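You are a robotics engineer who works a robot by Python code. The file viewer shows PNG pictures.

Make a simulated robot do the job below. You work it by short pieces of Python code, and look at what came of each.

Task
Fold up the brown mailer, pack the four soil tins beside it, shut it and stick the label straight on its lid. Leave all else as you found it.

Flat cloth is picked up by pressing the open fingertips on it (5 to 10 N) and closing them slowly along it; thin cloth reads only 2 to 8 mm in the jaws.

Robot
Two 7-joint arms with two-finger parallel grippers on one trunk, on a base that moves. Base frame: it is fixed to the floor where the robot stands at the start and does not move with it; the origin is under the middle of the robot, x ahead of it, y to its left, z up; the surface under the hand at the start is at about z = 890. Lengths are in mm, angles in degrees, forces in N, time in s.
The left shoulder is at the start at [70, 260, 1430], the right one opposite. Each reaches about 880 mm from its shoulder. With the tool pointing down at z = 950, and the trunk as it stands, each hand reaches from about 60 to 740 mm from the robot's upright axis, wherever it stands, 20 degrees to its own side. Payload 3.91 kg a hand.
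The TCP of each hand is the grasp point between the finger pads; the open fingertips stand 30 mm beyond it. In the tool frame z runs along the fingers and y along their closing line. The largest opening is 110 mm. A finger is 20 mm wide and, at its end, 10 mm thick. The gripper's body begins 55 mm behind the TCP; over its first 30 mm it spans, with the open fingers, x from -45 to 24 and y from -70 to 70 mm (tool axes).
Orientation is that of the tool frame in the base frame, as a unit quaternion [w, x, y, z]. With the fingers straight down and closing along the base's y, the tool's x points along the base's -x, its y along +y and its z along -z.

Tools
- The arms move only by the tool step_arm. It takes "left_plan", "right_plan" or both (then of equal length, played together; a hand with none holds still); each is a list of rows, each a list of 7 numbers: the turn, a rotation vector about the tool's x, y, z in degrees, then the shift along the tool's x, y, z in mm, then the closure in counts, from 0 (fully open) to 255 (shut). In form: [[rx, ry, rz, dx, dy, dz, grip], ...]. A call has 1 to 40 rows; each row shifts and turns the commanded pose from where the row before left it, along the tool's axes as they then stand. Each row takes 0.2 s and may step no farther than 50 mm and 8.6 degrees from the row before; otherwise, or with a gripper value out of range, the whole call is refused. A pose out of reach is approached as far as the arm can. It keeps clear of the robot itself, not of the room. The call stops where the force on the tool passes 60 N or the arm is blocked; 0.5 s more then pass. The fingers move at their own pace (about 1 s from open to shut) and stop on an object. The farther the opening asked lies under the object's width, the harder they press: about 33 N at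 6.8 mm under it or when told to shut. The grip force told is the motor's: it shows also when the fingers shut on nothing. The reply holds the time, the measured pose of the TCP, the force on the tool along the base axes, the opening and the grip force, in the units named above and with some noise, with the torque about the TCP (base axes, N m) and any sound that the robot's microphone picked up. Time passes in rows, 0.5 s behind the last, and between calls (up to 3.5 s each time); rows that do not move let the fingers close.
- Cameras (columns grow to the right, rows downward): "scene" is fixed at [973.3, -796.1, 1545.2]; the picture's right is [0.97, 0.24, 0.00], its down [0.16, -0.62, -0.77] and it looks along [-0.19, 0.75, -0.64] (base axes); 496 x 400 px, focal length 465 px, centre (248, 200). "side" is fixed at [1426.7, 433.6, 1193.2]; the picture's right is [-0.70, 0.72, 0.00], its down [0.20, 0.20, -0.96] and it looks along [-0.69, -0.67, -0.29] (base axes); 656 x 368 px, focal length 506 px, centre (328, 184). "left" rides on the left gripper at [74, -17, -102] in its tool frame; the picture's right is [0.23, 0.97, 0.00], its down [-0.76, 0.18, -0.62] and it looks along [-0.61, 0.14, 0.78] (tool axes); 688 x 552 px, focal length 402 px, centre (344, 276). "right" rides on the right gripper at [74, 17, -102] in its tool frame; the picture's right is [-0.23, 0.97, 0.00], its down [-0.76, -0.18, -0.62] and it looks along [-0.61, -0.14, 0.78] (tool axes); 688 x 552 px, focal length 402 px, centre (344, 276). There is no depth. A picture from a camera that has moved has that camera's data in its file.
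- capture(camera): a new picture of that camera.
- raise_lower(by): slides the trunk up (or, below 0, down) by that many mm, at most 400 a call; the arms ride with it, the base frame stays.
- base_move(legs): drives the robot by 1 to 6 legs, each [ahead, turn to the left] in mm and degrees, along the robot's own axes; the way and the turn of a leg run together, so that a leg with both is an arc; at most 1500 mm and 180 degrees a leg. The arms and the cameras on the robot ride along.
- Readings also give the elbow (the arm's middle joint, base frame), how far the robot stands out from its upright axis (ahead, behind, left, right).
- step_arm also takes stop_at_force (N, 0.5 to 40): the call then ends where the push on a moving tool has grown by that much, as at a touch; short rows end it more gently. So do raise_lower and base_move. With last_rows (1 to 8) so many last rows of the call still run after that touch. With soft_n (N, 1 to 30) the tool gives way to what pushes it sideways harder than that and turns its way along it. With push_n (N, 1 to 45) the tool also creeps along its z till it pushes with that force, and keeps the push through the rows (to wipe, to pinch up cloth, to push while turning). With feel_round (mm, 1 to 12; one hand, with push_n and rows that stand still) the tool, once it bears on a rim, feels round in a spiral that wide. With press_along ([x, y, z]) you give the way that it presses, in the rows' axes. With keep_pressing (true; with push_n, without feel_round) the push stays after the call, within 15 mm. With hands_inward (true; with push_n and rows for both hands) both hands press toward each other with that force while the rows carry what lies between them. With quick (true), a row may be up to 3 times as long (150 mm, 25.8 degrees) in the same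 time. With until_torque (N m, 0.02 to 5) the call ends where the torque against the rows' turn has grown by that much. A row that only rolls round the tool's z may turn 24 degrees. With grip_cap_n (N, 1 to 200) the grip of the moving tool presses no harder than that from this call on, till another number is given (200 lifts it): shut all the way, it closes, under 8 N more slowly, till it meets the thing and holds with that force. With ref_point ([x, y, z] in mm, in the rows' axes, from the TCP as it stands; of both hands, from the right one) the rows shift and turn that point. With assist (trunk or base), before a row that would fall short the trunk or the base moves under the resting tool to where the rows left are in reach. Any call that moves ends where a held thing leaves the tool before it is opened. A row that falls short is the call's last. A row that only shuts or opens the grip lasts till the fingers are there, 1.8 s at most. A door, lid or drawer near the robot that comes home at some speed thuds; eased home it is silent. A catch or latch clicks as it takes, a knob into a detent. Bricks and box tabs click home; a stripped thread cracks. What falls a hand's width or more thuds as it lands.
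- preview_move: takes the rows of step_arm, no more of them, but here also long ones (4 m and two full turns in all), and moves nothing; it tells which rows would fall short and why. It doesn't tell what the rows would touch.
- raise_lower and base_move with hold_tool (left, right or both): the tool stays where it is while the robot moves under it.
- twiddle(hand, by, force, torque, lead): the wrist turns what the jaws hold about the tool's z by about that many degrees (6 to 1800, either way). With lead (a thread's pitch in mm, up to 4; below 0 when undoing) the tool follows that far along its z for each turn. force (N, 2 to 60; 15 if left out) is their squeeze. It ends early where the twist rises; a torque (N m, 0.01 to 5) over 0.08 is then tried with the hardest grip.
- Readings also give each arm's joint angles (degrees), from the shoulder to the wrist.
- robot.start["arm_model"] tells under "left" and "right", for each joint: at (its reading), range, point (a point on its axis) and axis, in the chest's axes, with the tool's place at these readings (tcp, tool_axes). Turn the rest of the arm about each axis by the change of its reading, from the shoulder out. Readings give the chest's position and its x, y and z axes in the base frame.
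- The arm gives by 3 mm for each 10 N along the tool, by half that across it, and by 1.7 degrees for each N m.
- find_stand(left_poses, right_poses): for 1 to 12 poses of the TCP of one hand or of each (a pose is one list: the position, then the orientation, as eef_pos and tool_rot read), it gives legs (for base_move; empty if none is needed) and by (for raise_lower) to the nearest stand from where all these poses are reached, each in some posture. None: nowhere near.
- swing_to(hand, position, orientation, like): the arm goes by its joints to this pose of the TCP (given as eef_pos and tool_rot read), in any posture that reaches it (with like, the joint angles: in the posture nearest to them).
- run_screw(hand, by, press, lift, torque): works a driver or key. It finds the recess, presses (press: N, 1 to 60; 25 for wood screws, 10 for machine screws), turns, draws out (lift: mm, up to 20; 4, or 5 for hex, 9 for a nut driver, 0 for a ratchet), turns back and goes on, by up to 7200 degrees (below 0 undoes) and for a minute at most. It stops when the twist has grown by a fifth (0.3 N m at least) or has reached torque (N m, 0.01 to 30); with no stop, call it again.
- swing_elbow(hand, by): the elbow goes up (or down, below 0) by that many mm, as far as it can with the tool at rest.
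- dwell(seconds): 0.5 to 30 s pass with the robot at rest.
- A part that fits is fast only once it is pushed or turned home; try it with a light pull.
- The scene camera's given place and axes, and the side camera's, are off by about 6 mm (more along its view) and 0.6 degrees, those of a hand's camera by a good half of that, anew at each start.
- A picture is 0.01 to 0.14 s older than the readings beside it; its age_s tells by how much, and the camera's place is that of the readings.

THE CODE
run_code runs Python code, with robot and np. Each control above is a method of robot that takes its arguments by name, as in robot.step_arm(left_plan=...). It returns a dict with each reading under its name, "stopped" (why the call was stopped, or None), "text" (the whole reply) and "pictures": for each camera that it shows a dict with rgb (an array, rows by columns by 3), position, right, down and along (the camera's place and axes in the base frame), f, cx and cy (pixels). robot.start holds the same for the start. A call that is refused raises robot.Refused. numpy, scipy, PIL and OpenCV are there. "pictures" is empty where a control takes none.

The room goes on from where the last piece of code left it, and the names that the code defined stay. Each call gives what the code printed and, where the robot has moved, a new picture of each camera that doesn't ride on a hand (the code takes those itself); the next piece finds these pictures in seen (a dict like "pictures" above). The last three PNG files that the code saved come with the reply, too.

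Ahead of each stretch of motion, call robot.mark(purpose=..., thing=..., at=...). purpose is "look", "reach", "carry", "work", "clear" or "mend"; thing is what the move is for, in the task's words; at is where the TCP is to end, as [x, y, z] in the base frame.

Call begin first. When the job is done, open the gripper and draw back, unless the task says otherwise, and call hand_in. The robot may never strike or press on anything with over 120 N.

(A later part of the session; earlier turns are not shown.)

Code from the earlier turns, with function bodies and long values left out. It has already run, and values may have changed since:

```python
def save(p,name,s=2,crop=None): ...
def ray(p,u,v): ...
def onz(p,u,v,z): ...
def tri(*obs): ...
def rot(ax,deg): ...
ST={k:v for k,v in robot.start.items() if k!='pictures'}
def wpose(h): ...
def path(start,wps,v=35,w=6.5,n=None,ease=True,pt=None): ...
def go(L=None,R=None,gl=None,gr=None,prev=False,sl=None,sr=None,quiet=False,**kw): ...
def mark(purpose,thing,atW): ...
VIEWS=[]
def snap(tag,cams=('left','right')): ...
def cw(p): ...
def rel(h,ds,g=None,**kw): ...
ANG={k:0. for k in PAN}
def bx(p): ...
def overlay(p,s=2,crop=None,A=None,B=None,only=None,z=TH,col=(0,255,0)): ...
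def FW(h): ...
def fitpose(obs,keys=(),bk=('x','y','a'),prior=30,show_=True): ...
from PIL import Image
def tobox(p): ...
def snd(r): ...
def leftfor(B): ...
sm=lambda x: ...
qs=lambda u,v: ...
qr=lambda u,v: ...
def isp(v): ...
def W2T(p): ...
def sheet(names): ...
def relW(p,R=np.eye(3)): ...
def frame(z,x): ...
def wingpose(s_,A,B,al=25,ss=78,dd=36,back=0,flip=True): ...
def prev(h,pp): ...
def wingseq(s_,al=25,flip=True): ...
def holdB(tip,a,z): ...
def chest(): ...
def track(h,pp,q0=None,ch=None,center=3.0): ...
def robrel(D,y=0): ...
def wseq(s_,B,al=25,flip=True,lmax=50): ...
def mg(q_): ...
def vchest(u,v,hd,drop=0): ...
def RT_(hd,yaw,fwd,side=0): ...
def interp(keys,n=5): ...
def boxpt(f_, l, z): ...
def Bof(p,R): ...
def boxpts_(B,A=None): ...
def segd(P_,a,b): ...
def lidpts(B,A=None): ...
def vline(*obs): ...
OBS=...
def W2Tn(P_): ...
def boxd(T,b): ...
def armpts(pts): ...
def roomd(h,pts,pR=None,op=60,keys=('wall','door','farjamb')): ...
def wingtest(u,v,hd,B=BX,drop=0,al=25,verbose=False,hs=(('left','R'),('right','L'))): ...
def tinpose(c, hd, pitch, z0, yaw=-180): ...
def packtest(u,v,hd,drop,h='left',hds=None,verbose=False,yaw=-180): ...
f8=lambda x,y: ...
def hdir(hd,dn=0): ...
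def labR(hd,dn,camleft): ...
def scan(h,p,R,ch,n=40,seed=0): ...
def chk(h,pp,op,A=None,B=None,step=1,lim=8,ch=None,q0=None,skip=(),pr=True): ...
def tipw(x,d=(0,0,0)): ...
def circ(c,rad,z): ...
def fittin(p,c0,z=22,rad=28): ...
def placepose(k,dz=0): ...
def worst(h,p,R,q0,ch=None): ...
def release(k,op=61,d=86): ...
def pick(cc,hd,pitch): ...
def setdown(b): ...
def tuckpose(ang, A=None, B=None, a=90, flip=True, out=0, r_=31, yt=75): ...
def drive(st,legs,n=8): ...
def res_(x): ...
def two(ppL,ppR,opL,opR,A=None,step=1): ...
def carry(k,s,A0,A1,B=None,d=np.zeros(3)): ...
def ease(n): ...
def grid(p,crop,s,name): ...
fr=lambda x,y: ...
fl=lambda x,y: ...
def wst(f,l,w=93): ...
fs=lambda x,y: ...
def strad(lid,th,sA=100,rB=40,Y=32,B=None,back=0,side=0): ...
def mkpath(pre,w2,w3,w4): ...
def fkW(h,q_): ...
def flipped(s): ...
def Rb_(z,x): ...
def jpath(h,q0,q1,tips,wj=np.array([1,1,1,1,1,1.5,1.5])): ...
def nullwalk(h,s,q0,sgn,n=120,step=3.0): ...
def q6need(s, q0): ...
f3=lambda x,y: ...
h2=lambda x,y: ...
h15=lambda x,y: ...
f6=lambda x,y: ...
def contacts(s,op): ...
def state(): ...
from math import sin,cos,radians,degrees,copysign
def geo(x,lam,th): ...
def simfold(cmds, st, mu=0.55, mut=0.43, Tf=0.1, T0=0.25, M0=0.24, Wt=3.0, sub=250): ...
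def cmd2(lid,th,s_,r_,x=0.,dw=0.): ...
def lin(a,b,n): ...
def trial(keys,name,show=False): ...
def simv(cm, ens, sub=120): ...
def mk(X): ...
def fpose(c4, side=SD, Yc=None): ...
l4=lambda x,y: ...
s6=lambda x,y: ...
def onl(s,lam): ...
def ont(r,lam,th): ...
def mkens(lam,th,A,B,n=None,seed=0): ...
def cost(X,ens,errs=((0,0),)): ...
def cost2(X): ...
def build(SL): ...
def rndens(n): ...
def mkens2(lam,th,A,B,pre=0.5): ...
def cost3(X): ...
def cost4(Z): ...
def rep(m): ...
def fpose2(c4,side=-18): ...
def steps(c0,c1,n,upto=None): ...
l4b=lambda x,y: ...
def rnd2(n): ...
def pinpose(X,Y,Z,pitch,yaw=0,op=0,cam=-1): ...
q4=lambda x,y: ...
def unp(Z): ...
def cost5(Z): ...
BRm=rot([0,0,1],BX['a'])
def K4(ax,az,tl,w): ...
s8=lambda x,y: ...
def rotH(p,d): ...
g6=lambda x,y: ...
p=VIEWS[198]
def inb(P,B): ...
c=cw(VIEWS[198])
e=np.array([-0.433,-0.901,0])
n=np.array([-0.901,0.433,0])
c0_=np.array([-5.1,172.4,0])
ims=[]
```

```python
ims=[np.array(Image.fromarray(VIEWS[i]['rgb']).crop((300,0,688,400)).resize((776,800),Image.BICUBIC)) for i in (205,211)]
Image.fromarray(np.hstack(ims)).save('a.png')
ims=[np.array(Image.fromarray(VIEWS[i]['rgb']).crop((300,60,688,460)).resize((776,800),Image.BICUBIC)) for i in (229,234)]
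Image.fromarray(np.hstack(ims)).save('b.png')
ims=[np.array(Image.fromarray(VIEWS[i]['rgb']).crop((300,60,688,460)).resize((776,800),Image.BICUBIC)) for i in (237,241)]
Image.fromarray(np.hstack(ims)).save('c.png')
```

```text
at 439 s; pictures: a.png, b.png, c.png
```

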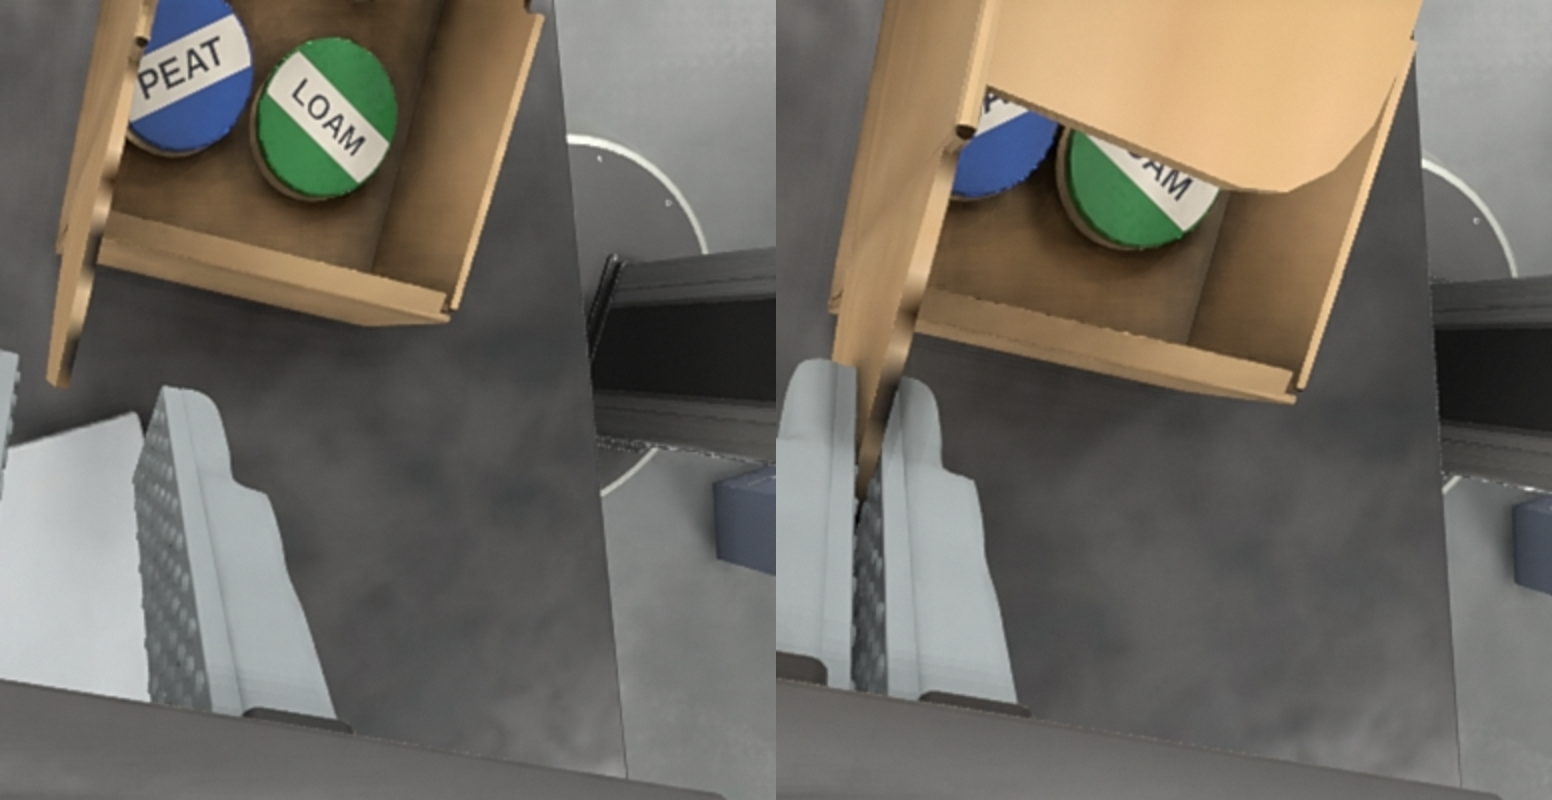

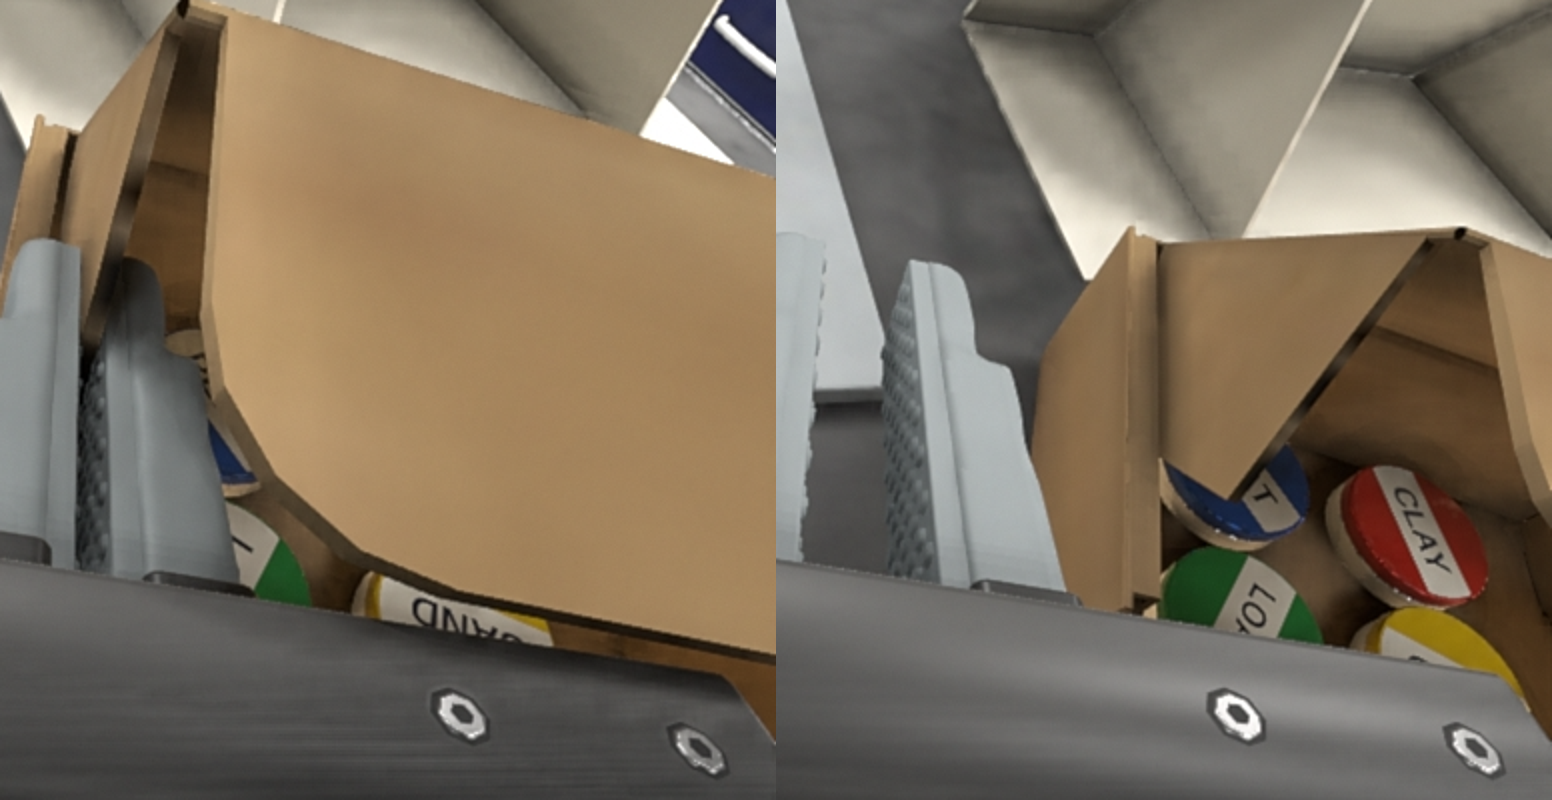

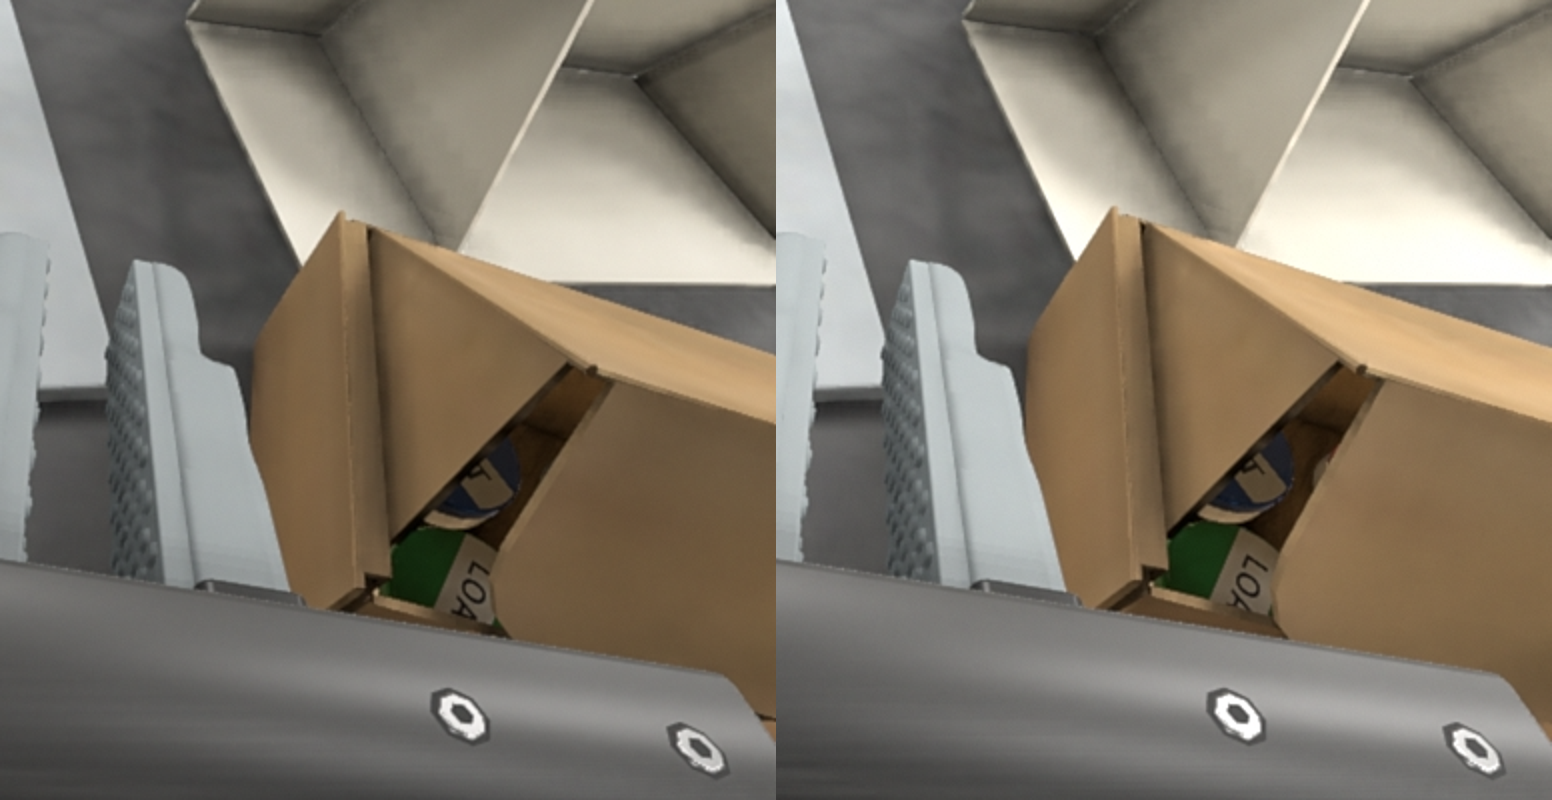

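```python
grid(VIEWS[198],(320,0,430,120),8,'a.png');grid(VIEWS[205],(400,0,510,120),8,'b.png');grid(VIEWS[197],(230,0,688,330),3,'c.png')
pS=VIEWS[277];ANG['lid']=86
fitpose([(pS,'lid',(-264,96.5,0),s8(267,583)),(pS,'lid',(-264,-96.5,0),s8(238,346)),(pS,'oL',(67.5,175.5,0),s8(257,642)),(pS,'oL',(-67.5,175.5,0),s8(955,628)),(pS,'F',(133.5,-105,0),s8(207,378))],keys=('lid',),bk=())
```

```text
pose {'lid': 87.6}
res [1.2 1.8 0.4 0.4 1.8]
at 439 s; pictures: a.png, b.png, c.png
```

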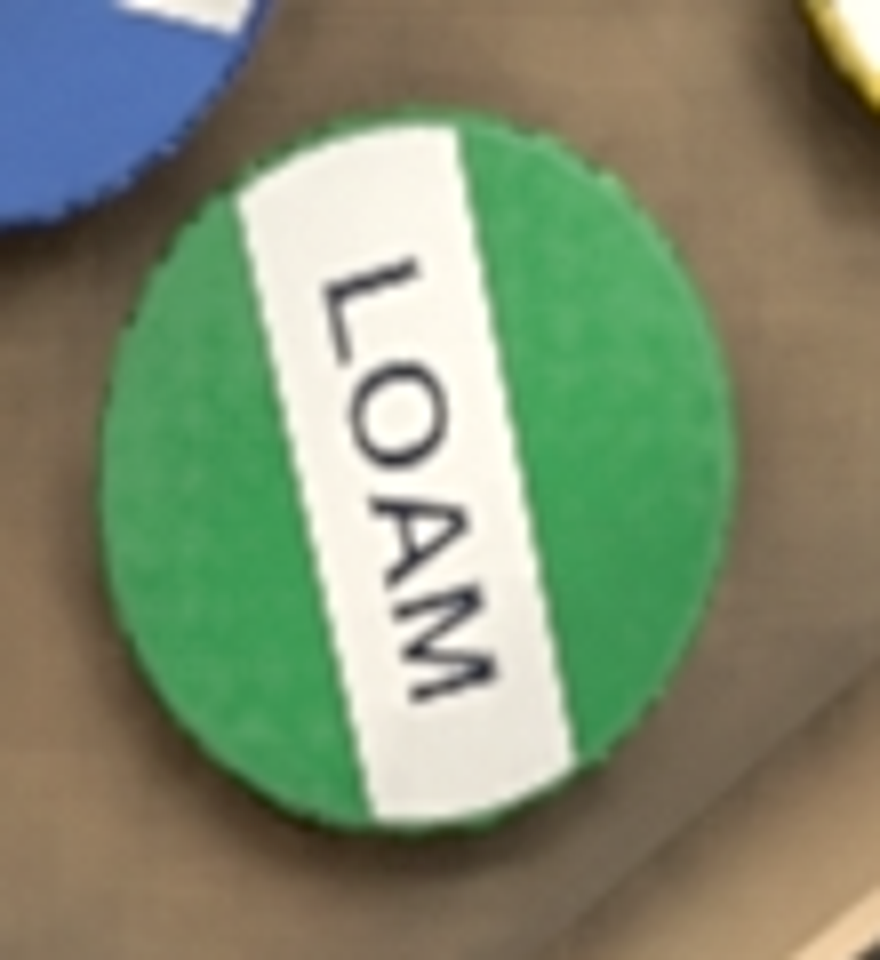

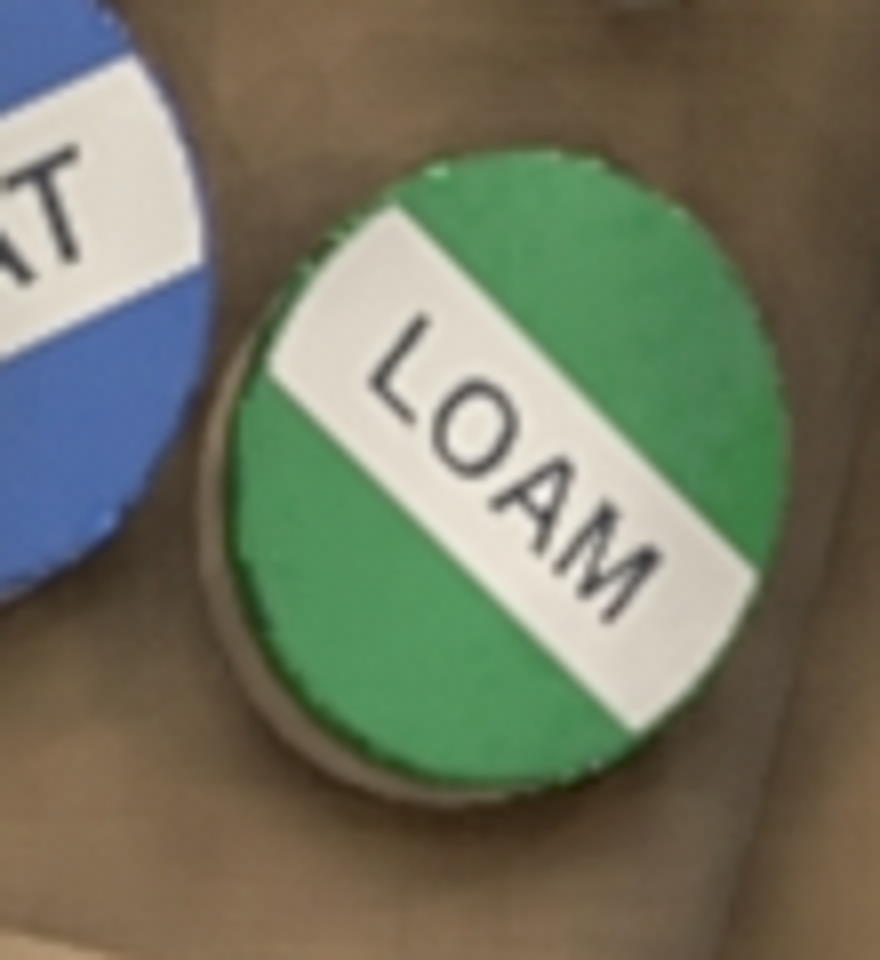

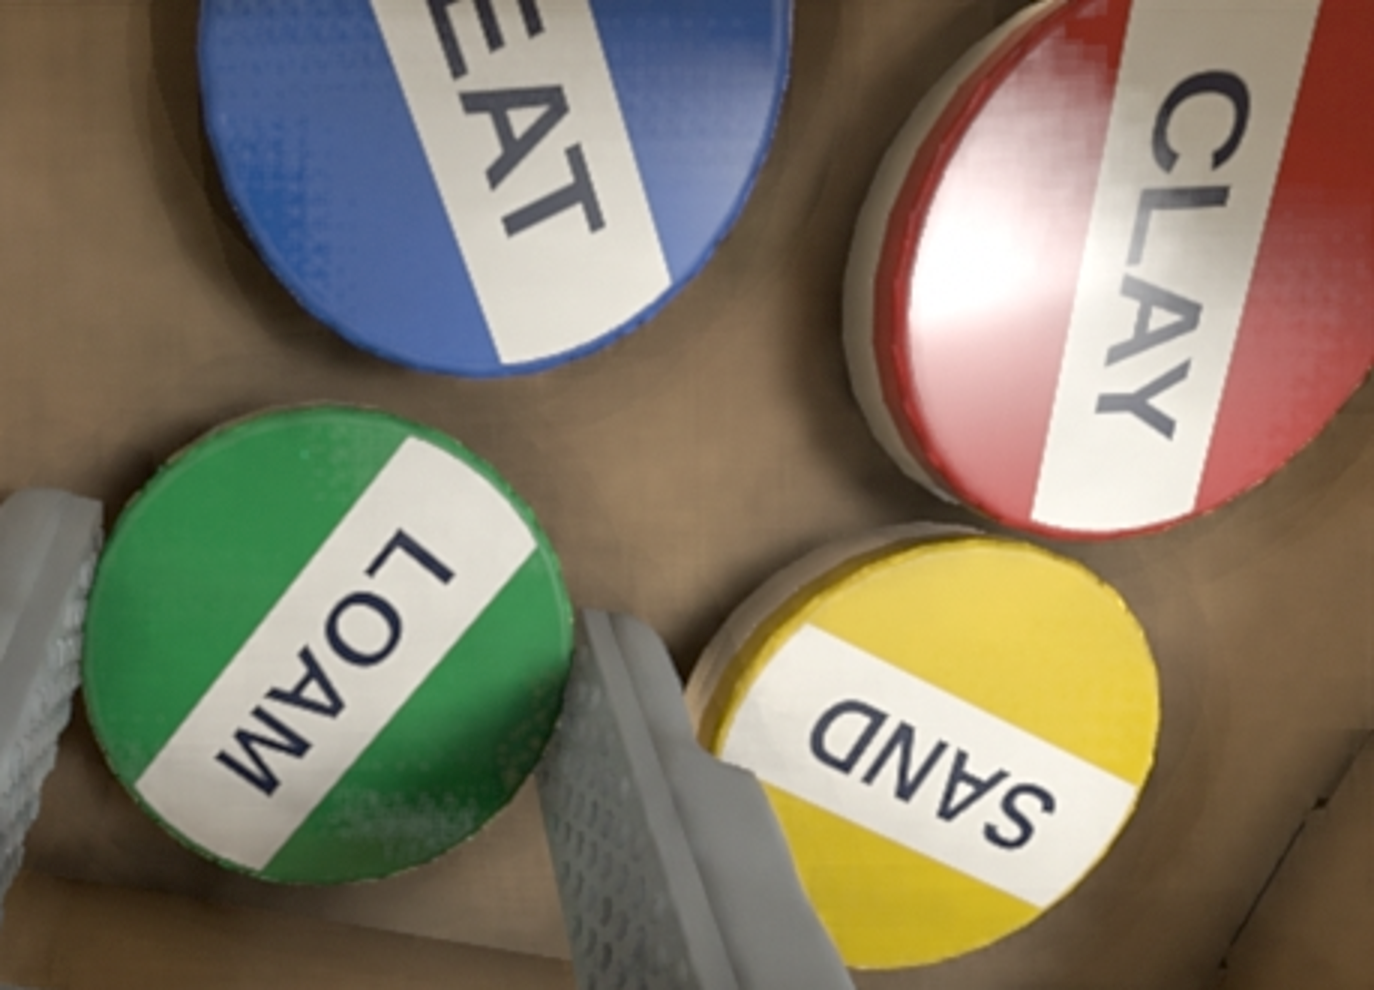

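```python
a=[(238,197),(455,128),(578,765),(372,818)];b=[(268,365),(393,205),(758,577),(637,733)];c3=[(408,437),(538,548),(260,872),(133,785)]
ca,cb,cc=cw(VIEWS[198]),cw(VIEWS[205]),cw(VIEWS[197]);print(ca['position'],cb['position'],cc['position'])
for u,v,w in zip(a,b,c3):
    A=(ca,320+u[0]/8,u[1]/8);B=(cb,400+v[0]/8,v[1]/8);C=(cc,230+w[0]/3,w[1]/3)
    print(tri(A,B),tri(A,C),tri(A,B,C))
# floor corner and wall top corner in the same pair
print(tri((ca,343,158),(cb,300+372/2,275/2)),tri((ca,337,191),(cb,300+455/2,308/2)))
# lid's front-right corner now, from the left picture, against the front wall's top corner
c=cw(VIEWS[275]);g8=lambda x,y:(140+x/8,230+y/8)
print(tobox(c['position']))
for nm,uv,Y in (('F top outer',g8(195,470),-105),('F top inner',g8(255,437),-105),('oR top front',g8(270,385),-108.85),('lid corner top',g8(555,685),-96.5),('lid corner under',g8(512,655),-96.5),('tuck outer edge low',g8(345,545),-92),('tuck outer edge top',g8(505,740),-92),('tuck inner edge low',g8(395,555),-92),('tuck inner top',g8(500,665),-92)):
    o_,d_=ray(c,*uv);ob=tobox(o_);db=BRm.T@d_;t=(Y+1.5-ob[1])/db[1];print(nm,(ob+t*db).round(1))
```

```text
[  2.7  71.9 330.6] [151.6 155.3 342.9] [ 42.5  97.5 144.8]
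(array([27. , 85.1, 14.9]), [0.2, 0.2]) (array([26.3, 86.3, 14.8]), [1.2, 1.2]) (array([26.6, 85.8, 14.8]), [0.7, 1.0, 1.7])
(array([12.6, 73.6, 14. ]), [0.0, 0.0]) (array([11.9, 74.6, 14.2]), [1.2, 1.2]) (array([12.1, 74.3, 13.8]), [0.8, 0.8, 1.6])
(array([-19. , 112.5,  13.6]), [0.0, 0.0]) (array([-18.9, 113.1,  15.5]), [0.9, 0.9]) (array([-18.7, 113. ,  15.1]), [0.7, 0.6, 1.1])
(array([ -4.1, 124.1,  15.2]), [0.1, 0.1]) (array([ -3.9, 124.2,  18. ]), [0.7, 0.7]) (array([ -3.9, 124.4,  16.6]), [0.7, 0.4, 0.8])
(array([ -2.6, 162.3,  24.8]), [3.7, 3.7]) (array([ -9.1, 176. ,  65.4]), [0.1, 0.1])
[ 104.3 -190.9  149. ]
F top outer [  69.9 -103.5   68.3]
F top inner [  67.5 -103.5   68.1]
oR top front [  67.5 -107.4   69.8]
lid corner top [ 62.6 -95.   77.9]
lid corner under [ 63.  -95.   75.7]
tuck outer edge low [ 62.6 -90.5  63.4]
tuck outer edge top [ 63.6 -90.5  75.6]
tuck inner edge low [ 61.5 -90.5  65. ]
tuck inner top [ 61.7 -90.5  72.4]
at 439 s; pictures: none, as the robot has not moved
```

```python
sR=wpose('right')
mark('mend','brown mailer',sR[0]+[0,0,11])
r=rel('right',[BRm@np.array([0.3*i,0.6*i,2.75*i]) for i in range(1,5)]);print(snd(r))
A_,B_=contacts(wpose('right'),ST['right_gripper_width']);print(tobox(A_))
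o=snap('lift1',('left','right','side'));pL,pR,pS=o['left'],o['right'],o['side']
grid(pL,(140,230,300,340),6,'a.png');save(pR,'b.png',1.5);grid(pS,(280,110,420,240),8,'c.png')
```

```text
rows 4 t 441.2 stopped: None {"right joints allow a turn about the tool's z of": [140.0, -250.0], 'stops so far': '1, the hardest at 104 N'}
left tcp [ 51.3 160.   94.9] tip [ 72.1 151.   75.3] z [0.7, -0.3, -0.65] x [0.38, 0.92, -0.01] F [-3.   2.2  7.8] op 0.4 1.8 q [39, 20, -60, 98, -1, -75, -26]
right tcp [-11.4  24.  118.6] tip [-10.1  33.6  90.2] z [0.04, 0.32, -0.95] x [-0.34, -0.89, -0.32] F [-0.6 -0.8 -0.5] op 70.8 0.0 q [83, 4, -96, 48, -71, 15, 42]
[]
None
[20.1 36.5 85.2]
at 441 s; pictures: scene, side, a.png, b.png, c.png
```

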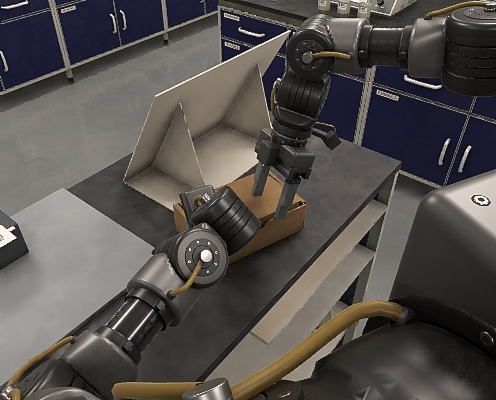

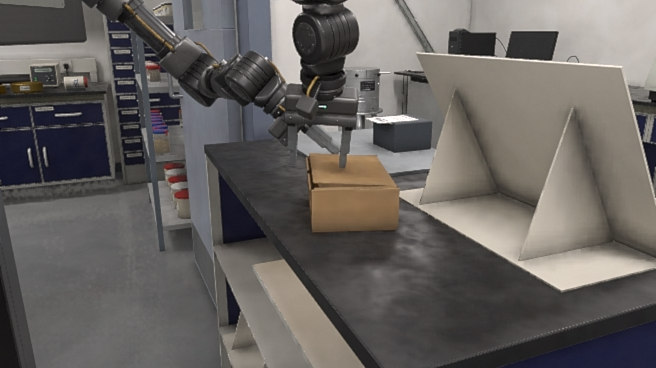

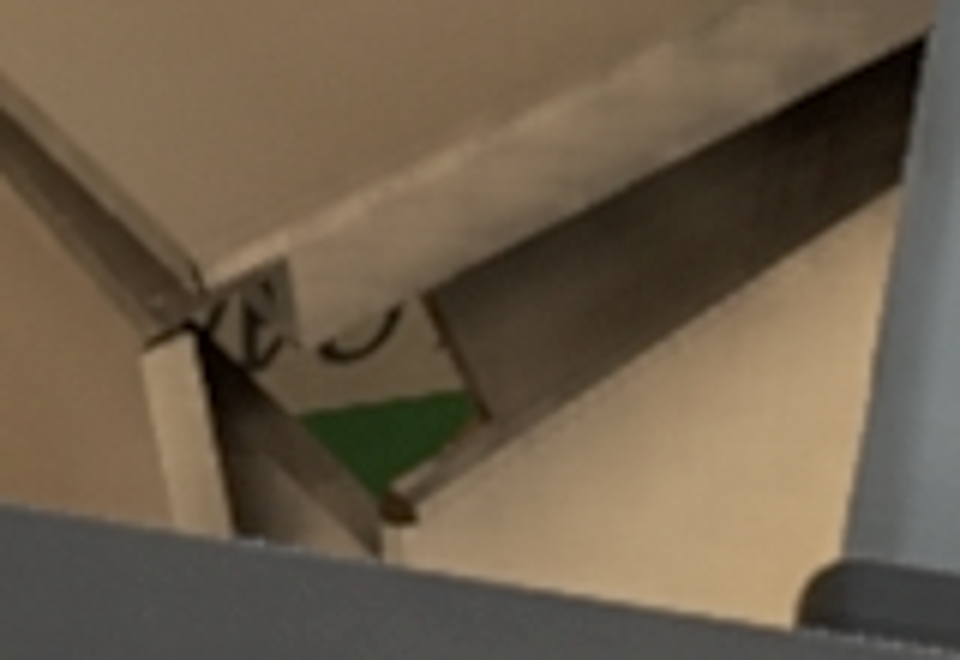

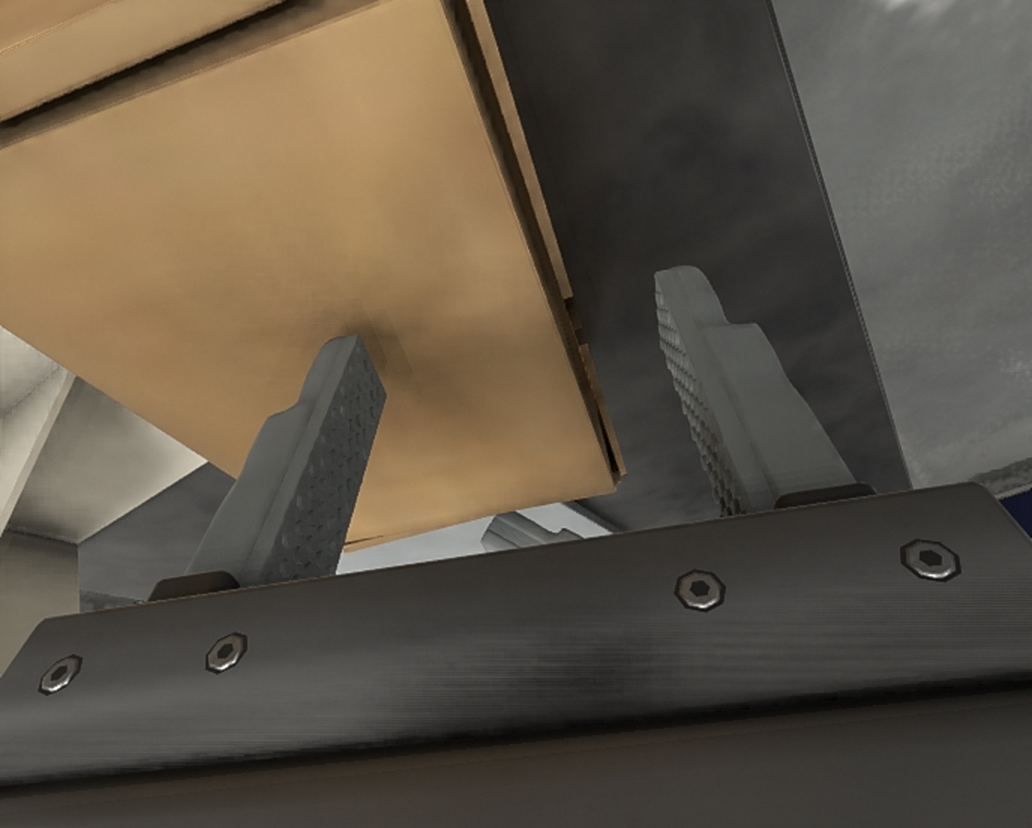

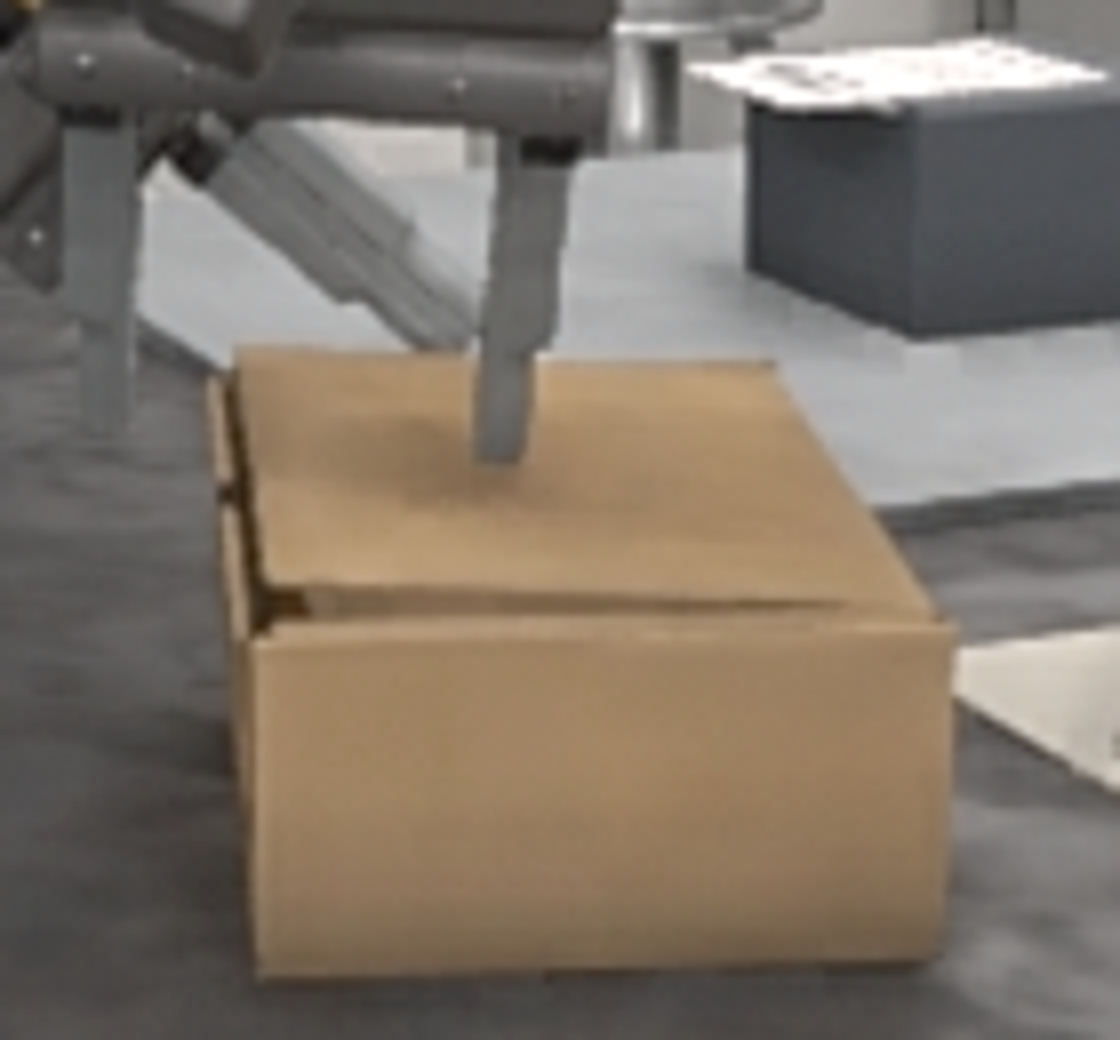

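```python
Image.fromarray(overlay(pL,2,only=['lid','F','oR','sR'],z=0)).save('a.png')
Image.fromarray(overlay(pR,2,only=['lid','F','oL','sL'],z=0)).save('b.png')
ANG['lid']=86.7;ANG['tuck']=93
sL,sR=wpose('left'),wpose('right');opR=ST['right_gripper_width']
def Rright(lean,tilt):
    y=BRm@np.array([cos(radians(tilt)),0,sin(radians(tilt))]);x=BRm[:,1];return np.column_stack([x,y,np.cross(x,y)])@rot([0,1,0],lean)
RRp=Rright(10,-15);RLp=pinpose(0,0,0,42,15,0)[1]
cR=np.array([-9.5,-(opR/2+4.5),27.5]);cL=np.array([-9.5,np.sign(RLp[2,1])*5,27.5])
print((BRm.T@RRp).round(2),(BRm.T@RLp).round(2))
def PR(X,Y,Z): return (bx([X,Y,Z])-RRp@cR,RRp)
def PL(X,Y,Z): return (bx([X,Y,Z])-RLp@cL,RLp)
print(tobox(sR[0]+sR[1]@cR),tobox(sL[0]+sL[1]@cL))
nA=12
ppR=path(sR,[(bx([36,100,98]),Rright(-2,-6)),(bx([46,122,80]),Rright(7,-13)),(bx([50,116,52]),RRp)],n=nA,pt=cR)
ppL=path(sL,[(tobox(sL[0]+sL[1]@cL)*0+sL[0]+sL[1]@cL+BRm@[4,-6,9],sL[1]),(bx([34,-122,76]),pinpose(0,0,0,42,12,0)[1]),(bx([50,-116,52]),RLp)],n=nA,pt=cL)
chk('right',ppR,opR,lim=6);chk('left',ppL,0,lim=6);two(ppL,ppR,0,opR,step=2)
def arc(ph,fwd=0):
    v=np.array([50+68.,52]);a=radians(ph);return -68+fwd+v[0]*cos(a)-v[1]*sin(a),v[0]*sin(a)+v[1]*cos(a)
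tR=[PR(arc(ph,f)[0],104,arc(ph,f)[1]) for ph,f in ((0,0),(12,7),(24,14),(36,20),(45,20))];tL=[PL(arc(ph,f)[0],-104,arc(ph,f)[1]) for ph,f in ((0,0),(12,7),(24,14),(36,20),(45,20))]
print([(t[0].round(),round(t[1],1)) for t in track('right',ppR+tR)[-5:]]);print([(t[0].round(),round(t[1],1)) for t in track('left',ppL+tL)[-5:]]);two(tL,tR,0,opR)
print(OBS['stand'])
go(ppL+tL,ppR+tR,prev=True)
```

```text
[[ 0.   1.  -0.2]
 [ 1.   0.   0.2]
 [ 0.2 -0.3 -0.9]] [[-0.3 -0.7 -0.7]
 [-1.   0.2  0.2]
 [ 0.   0.7 -0.7]]
[14.  19.4 92.8] [   7.8 -100.8   80.9]
0 [843. 216.  92.] q [86, 6, -103, 55, -66, 18, 49] e 0.0 arm-box 123 arm-room 160 hand-room 410 []
1 [850. 228.  92.] q [87, 7, -105, 60, -65, 16, 51] e 0.0 arm-box 125 arm-room 169 hand-room 423 []
2 [858. 241.  93.] q [88, 9, -106, 64, -65, 13, 52] e 0.0 arm-box 128 arm-room 179 hand-room 438 []
3 [866. 254.  93.] q [89, 11, -107, 67, -65, 9, 53] e 0.0 arm-box 129 arm-room 189 hand-room 452 []
4 [874. 266.  92.] q [89, 12, -107, 71, -66, 6, 54] e 0.0 arm-box 131 arm-room 198 hand-room 462 []
5 [881. 276.  92.] q [90, 13, -108, 74, -67, 2, 56] e 0.0 arm-box 132 arm-room 208 hand-room 470 []
6 [887. 284.  90.] q [90, 13, -109, 78, -67, -2, 58] e 0.0 arm-box 132 arm-room 217 hand-room 476 []
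7 [893. 291.  84.] q [90, 13, -110, 80, -68, -6, 60] e 0.0 arm-box 127 arm-room 227 hand-room 481 []
8 [897. 296.  77.] q [90, 13, -111, 82, -68, -10, 63] e 0.0 arm-box 121 arm-room 234 hand-room 484 []
9 [900. 297.  68.] q [89, 12, -112, 83, -69, -13, 65] e 0.0 arm-box 113 arm-room 239 hand-room 482 []
10 [901. 294.  55.] q [87, 11, -112, 82, -69, -16, 66] e 0.0 arm-box 101 arm-room 242 hand-room 477 []
11 [901. 290.  41.] q [85, 10, -112, 81, -70, -19, 66] e 0.0 arm-box 89 arm-room 243 hand-room 471 [('f-', 'oL', 4.2), ('f-', 'sL', 4.8)]
0 [750.  90.  80.] q [38, 20, -59, 99, -2, -76, -26] e 0.0 arm-box 86 arm-room 130 hand-room 264 [('f-', 'oR', 5.7), ('f-', 'sR', 4.4), ('f-', 'iR', 5.8), ('f-', 'wR', 5.8)]
1 [751.  87.  84.] q [38, 20, -58, 100, -2, -77, -26] e 0.0 arm-box 91 arm-room 129 hand-room 263 []
2 [752.  83.  84.] q [37, 21, -57, 101, -3, -76, -27] e 0.0 arm-box 93 arm-room 127 hand-room 261 []
3 [755.  77.  82.] q [35, 21, -55, 102, -5, -76, -28] e 0.0 arm-box 96 arm-room 126 hand-room 259 []
4 [759.  71.  79.] q [34, 22, -54, 103, -6, -75, -28] e 0.0 arm-box 99 arm-room 125 hand-room 258 []
5 [763.  66.  75.] q [32, 23, -52, 104, -8, -74, -29] e 0.0 arm-box 101 arm-room 125 hand-room 258 []
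6 [767.  64.  70.] q [32, 23, -52, 104, -9, -73, -29] e 0.0 arm-box 102 arm-room 126 hand-room 260 []
7 [771.  64.  66.] q [31, 23, -53, 104, -8, -73, -29] e 0.0 arm-box 100 arm-room 124 hand-room 262 []
8 [775.  64.  61.] q [31, 24, -54, 104, -8, -72, -29] e 0.0 arm-box 99 arm-room 122 hand-room 263 []
9 [778.  64.  56.] q [31, 24, -56, 104, -7, -71, -29] e 0.0 arm-box 97 arm-room 120 hand-room 264 []
10 [781.  64.  51.] q [32, 25, -57, 104, -6, -70, -29] e 0.0 arm-box 95 arm-room 119 hand-room 265 []
11 [783.  65.  47.] q [32, 25, -58, 104, -5, -70, -29] e 0.0 arm-box 94 arm-room 118 hand-room 265 []
hands [98, 123, 153, 171, 175, 164]
[(array([  85.,    8., -112.,   80.,  -70.,  -19.,   67.]), 0.0), (array([  88.,    8., -112.,   81.,  -71.,  -16.,   68.]), 0.0), (array([  91.,    8., -113.,   80.,  -71.,  -13.,   67.]), 0.0), (array([  92.,    7., -113.,   76.,  -71.,  -10.,   65.]), 0.0), (array([  93.,    5., -113.,   71.,  -71.,   -8.,   61.]), 0.0)]
[(array([ 33.,  24., -60., 103.,  -3., -70., -30.]), 0.0), (array([ 31.,  22., -52., 105., -10., -73., -30.]), 0.0), (array([ 30.,  19., -45., 105., -17., -75., -31.]), 0.0), (array([ 31.,  16., -39., 103., -23., -75., -31.]), 0.0), (array([ 33.,  15., -36., 100., -27., -75., -30.]), 0.0)]
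hands [130, 130, 130, 130, 130]
(380, 640, 150, 584, 0, 272)
PREVIEW 17 every row is in reach
at 441 s; pictures: scene, side, a.png, b.png
```

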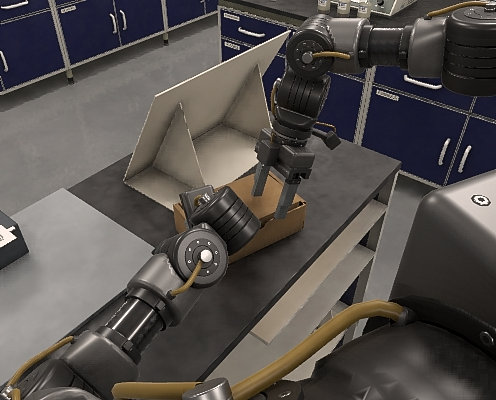

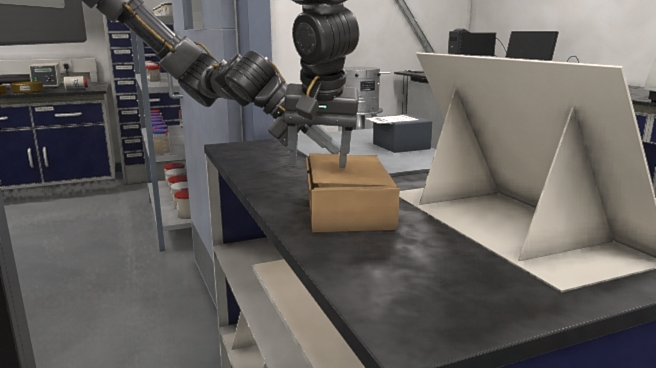

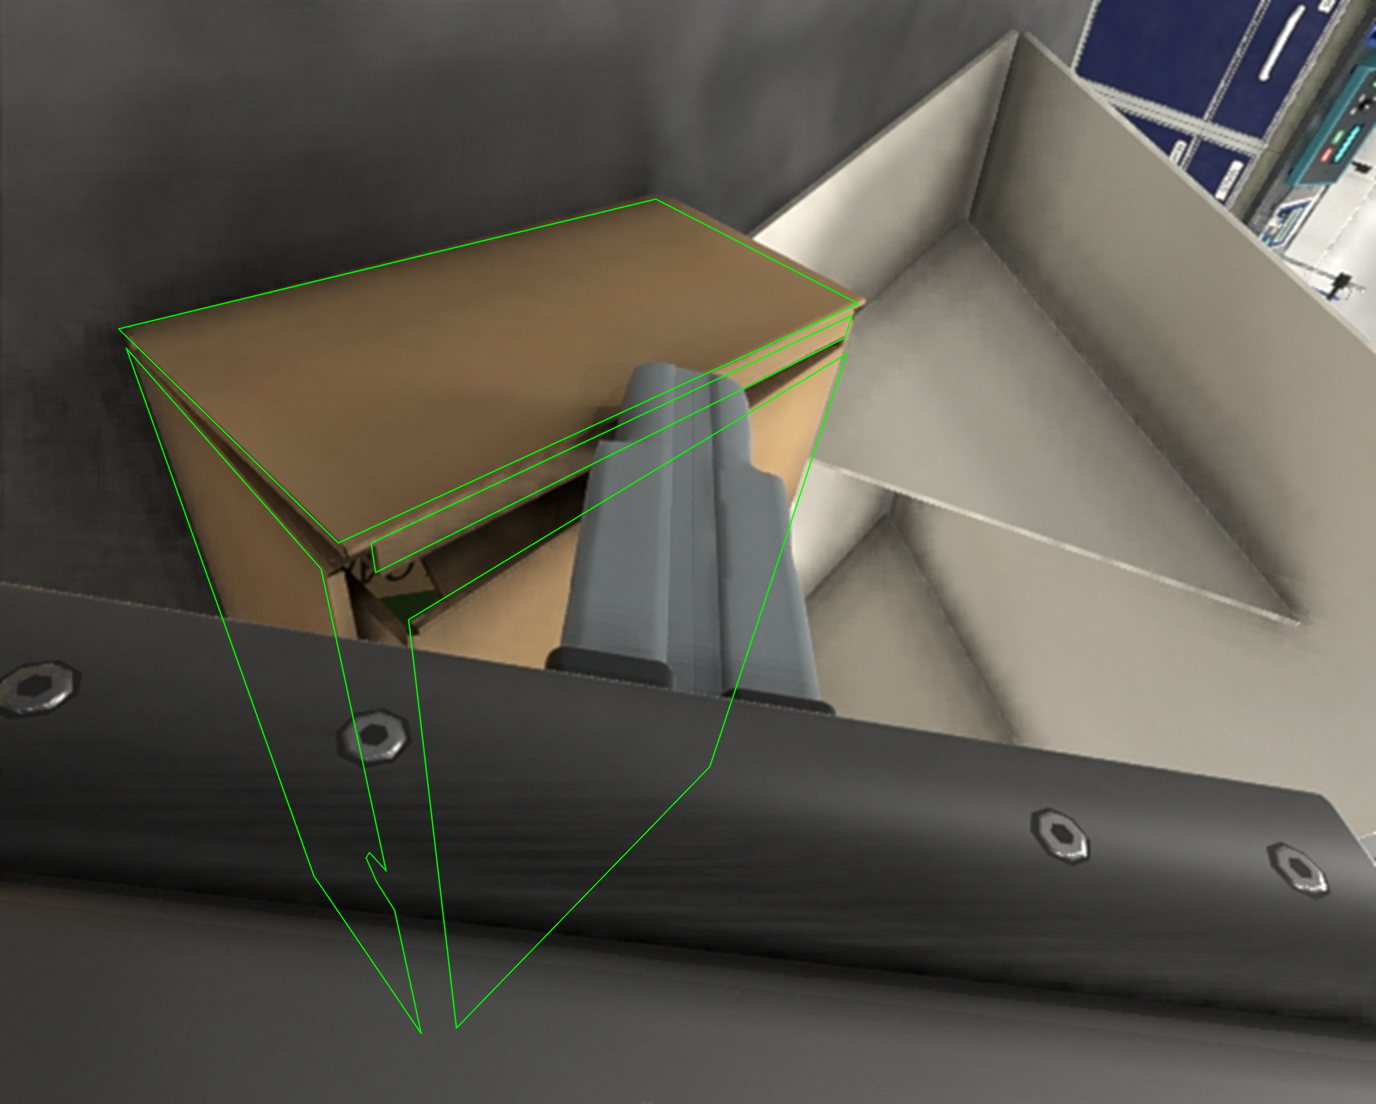

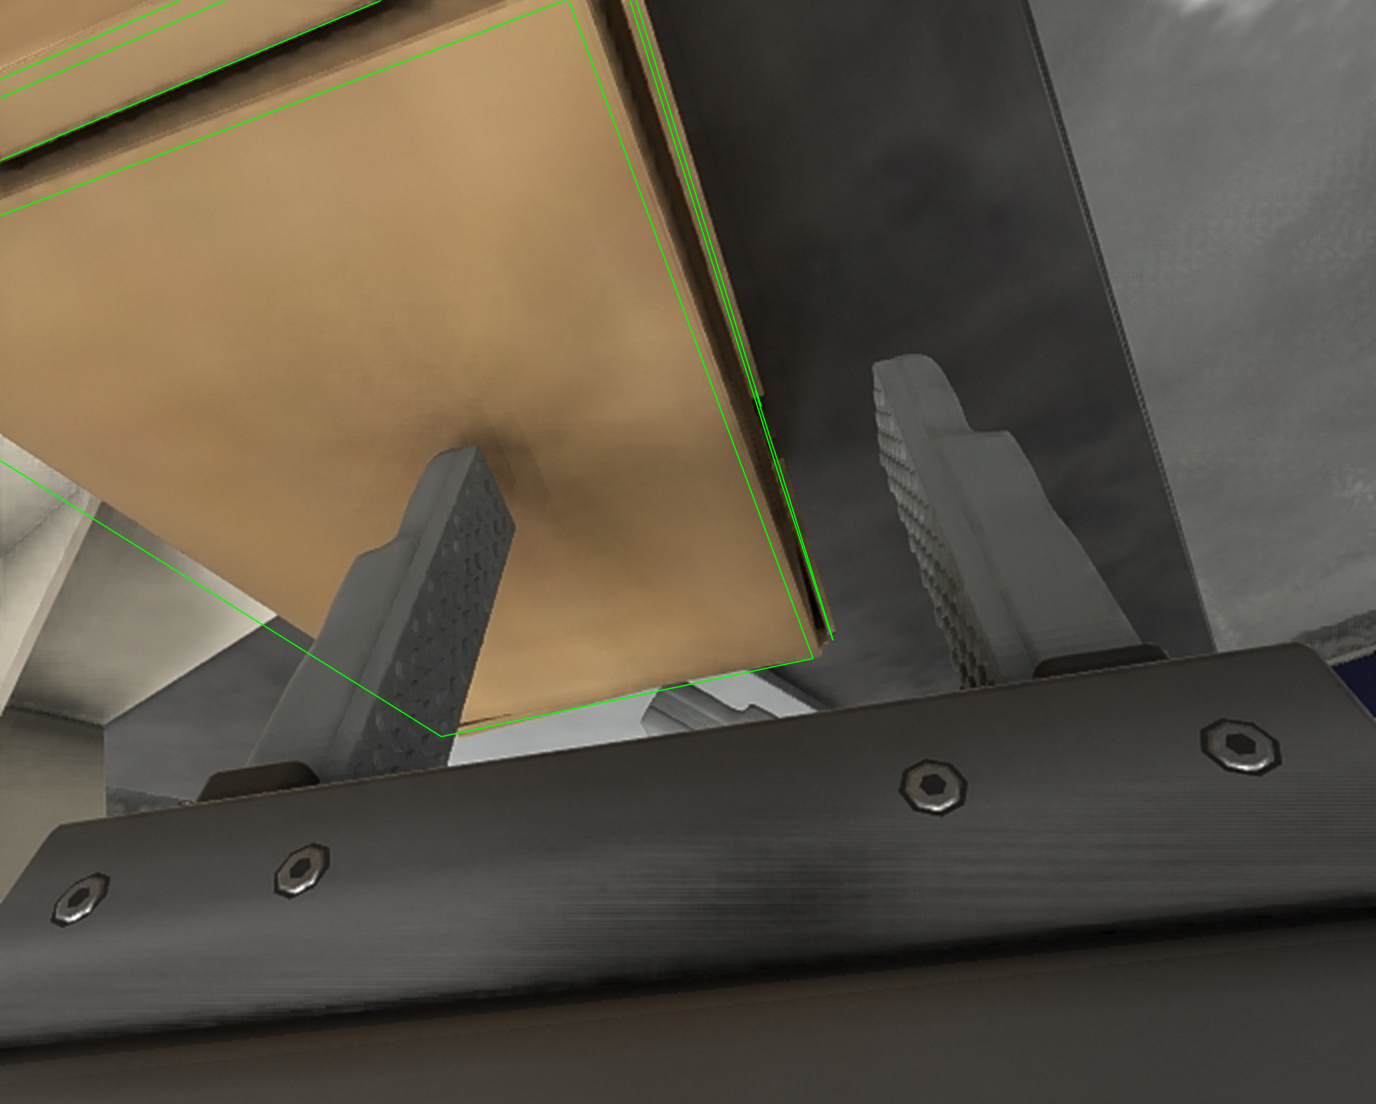

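```python
mark('mend','brown mailer',ppR[-1][0])
r=go(ppL,ppR,sl=(sL[0]-[0,0,3.],sL[1]))
sL,sR=wpose('left'),wpose('right');print(tobox(sR[0]+sR[1]@cR),tobox(sL[0]+sL[1]@cL))
o=snap('side0',('left','right','side'));pL,pR,pS=o['left'],o['right'],o['side']
Image.fromarray(overlay(pL,2,only=['lid','F','oR','sR'],z=0)).save('a.png')
Image.fromarray(overlay(pR,2,only=['lid','F','oL','sL'],z=0)).save('b.png')
```

```text
rows 12 t 444.9 stopped: None {"left joints allow a turn about the tool's z of": [250.0, -130.0], "right joints allow a turn about the tool's z of": [110.0, -250.0], 'stops so far': '1, the hardest at 104 N'}
left tcp [ 19.3 188.7  67.1] tip [ 38.4 177.4  46.9] z [0.64, -0.38, -0.67] x [0.51, 0.86, 0.0] F [-0.2  0.2  0.2] op 0.4 1.8 q [31, 25, -57, 104, -5, -70, -30]
right tcp [-75.2 -49.   68.9] tip [-69.4 -55.9  40.3] z [0.19, -0.23, -0.95] x [-0.31, -0.94, 0.16] F [ 0.7 -0.2 -0.5] op 70.8 0.1 q [85, 11, -112, 81, -69, -19, 65]
[ 48.6 117.8  51.3] [  48.7 -116.8   52.3]
at 445 s; pictures: scene, side, a.png, b.png
```

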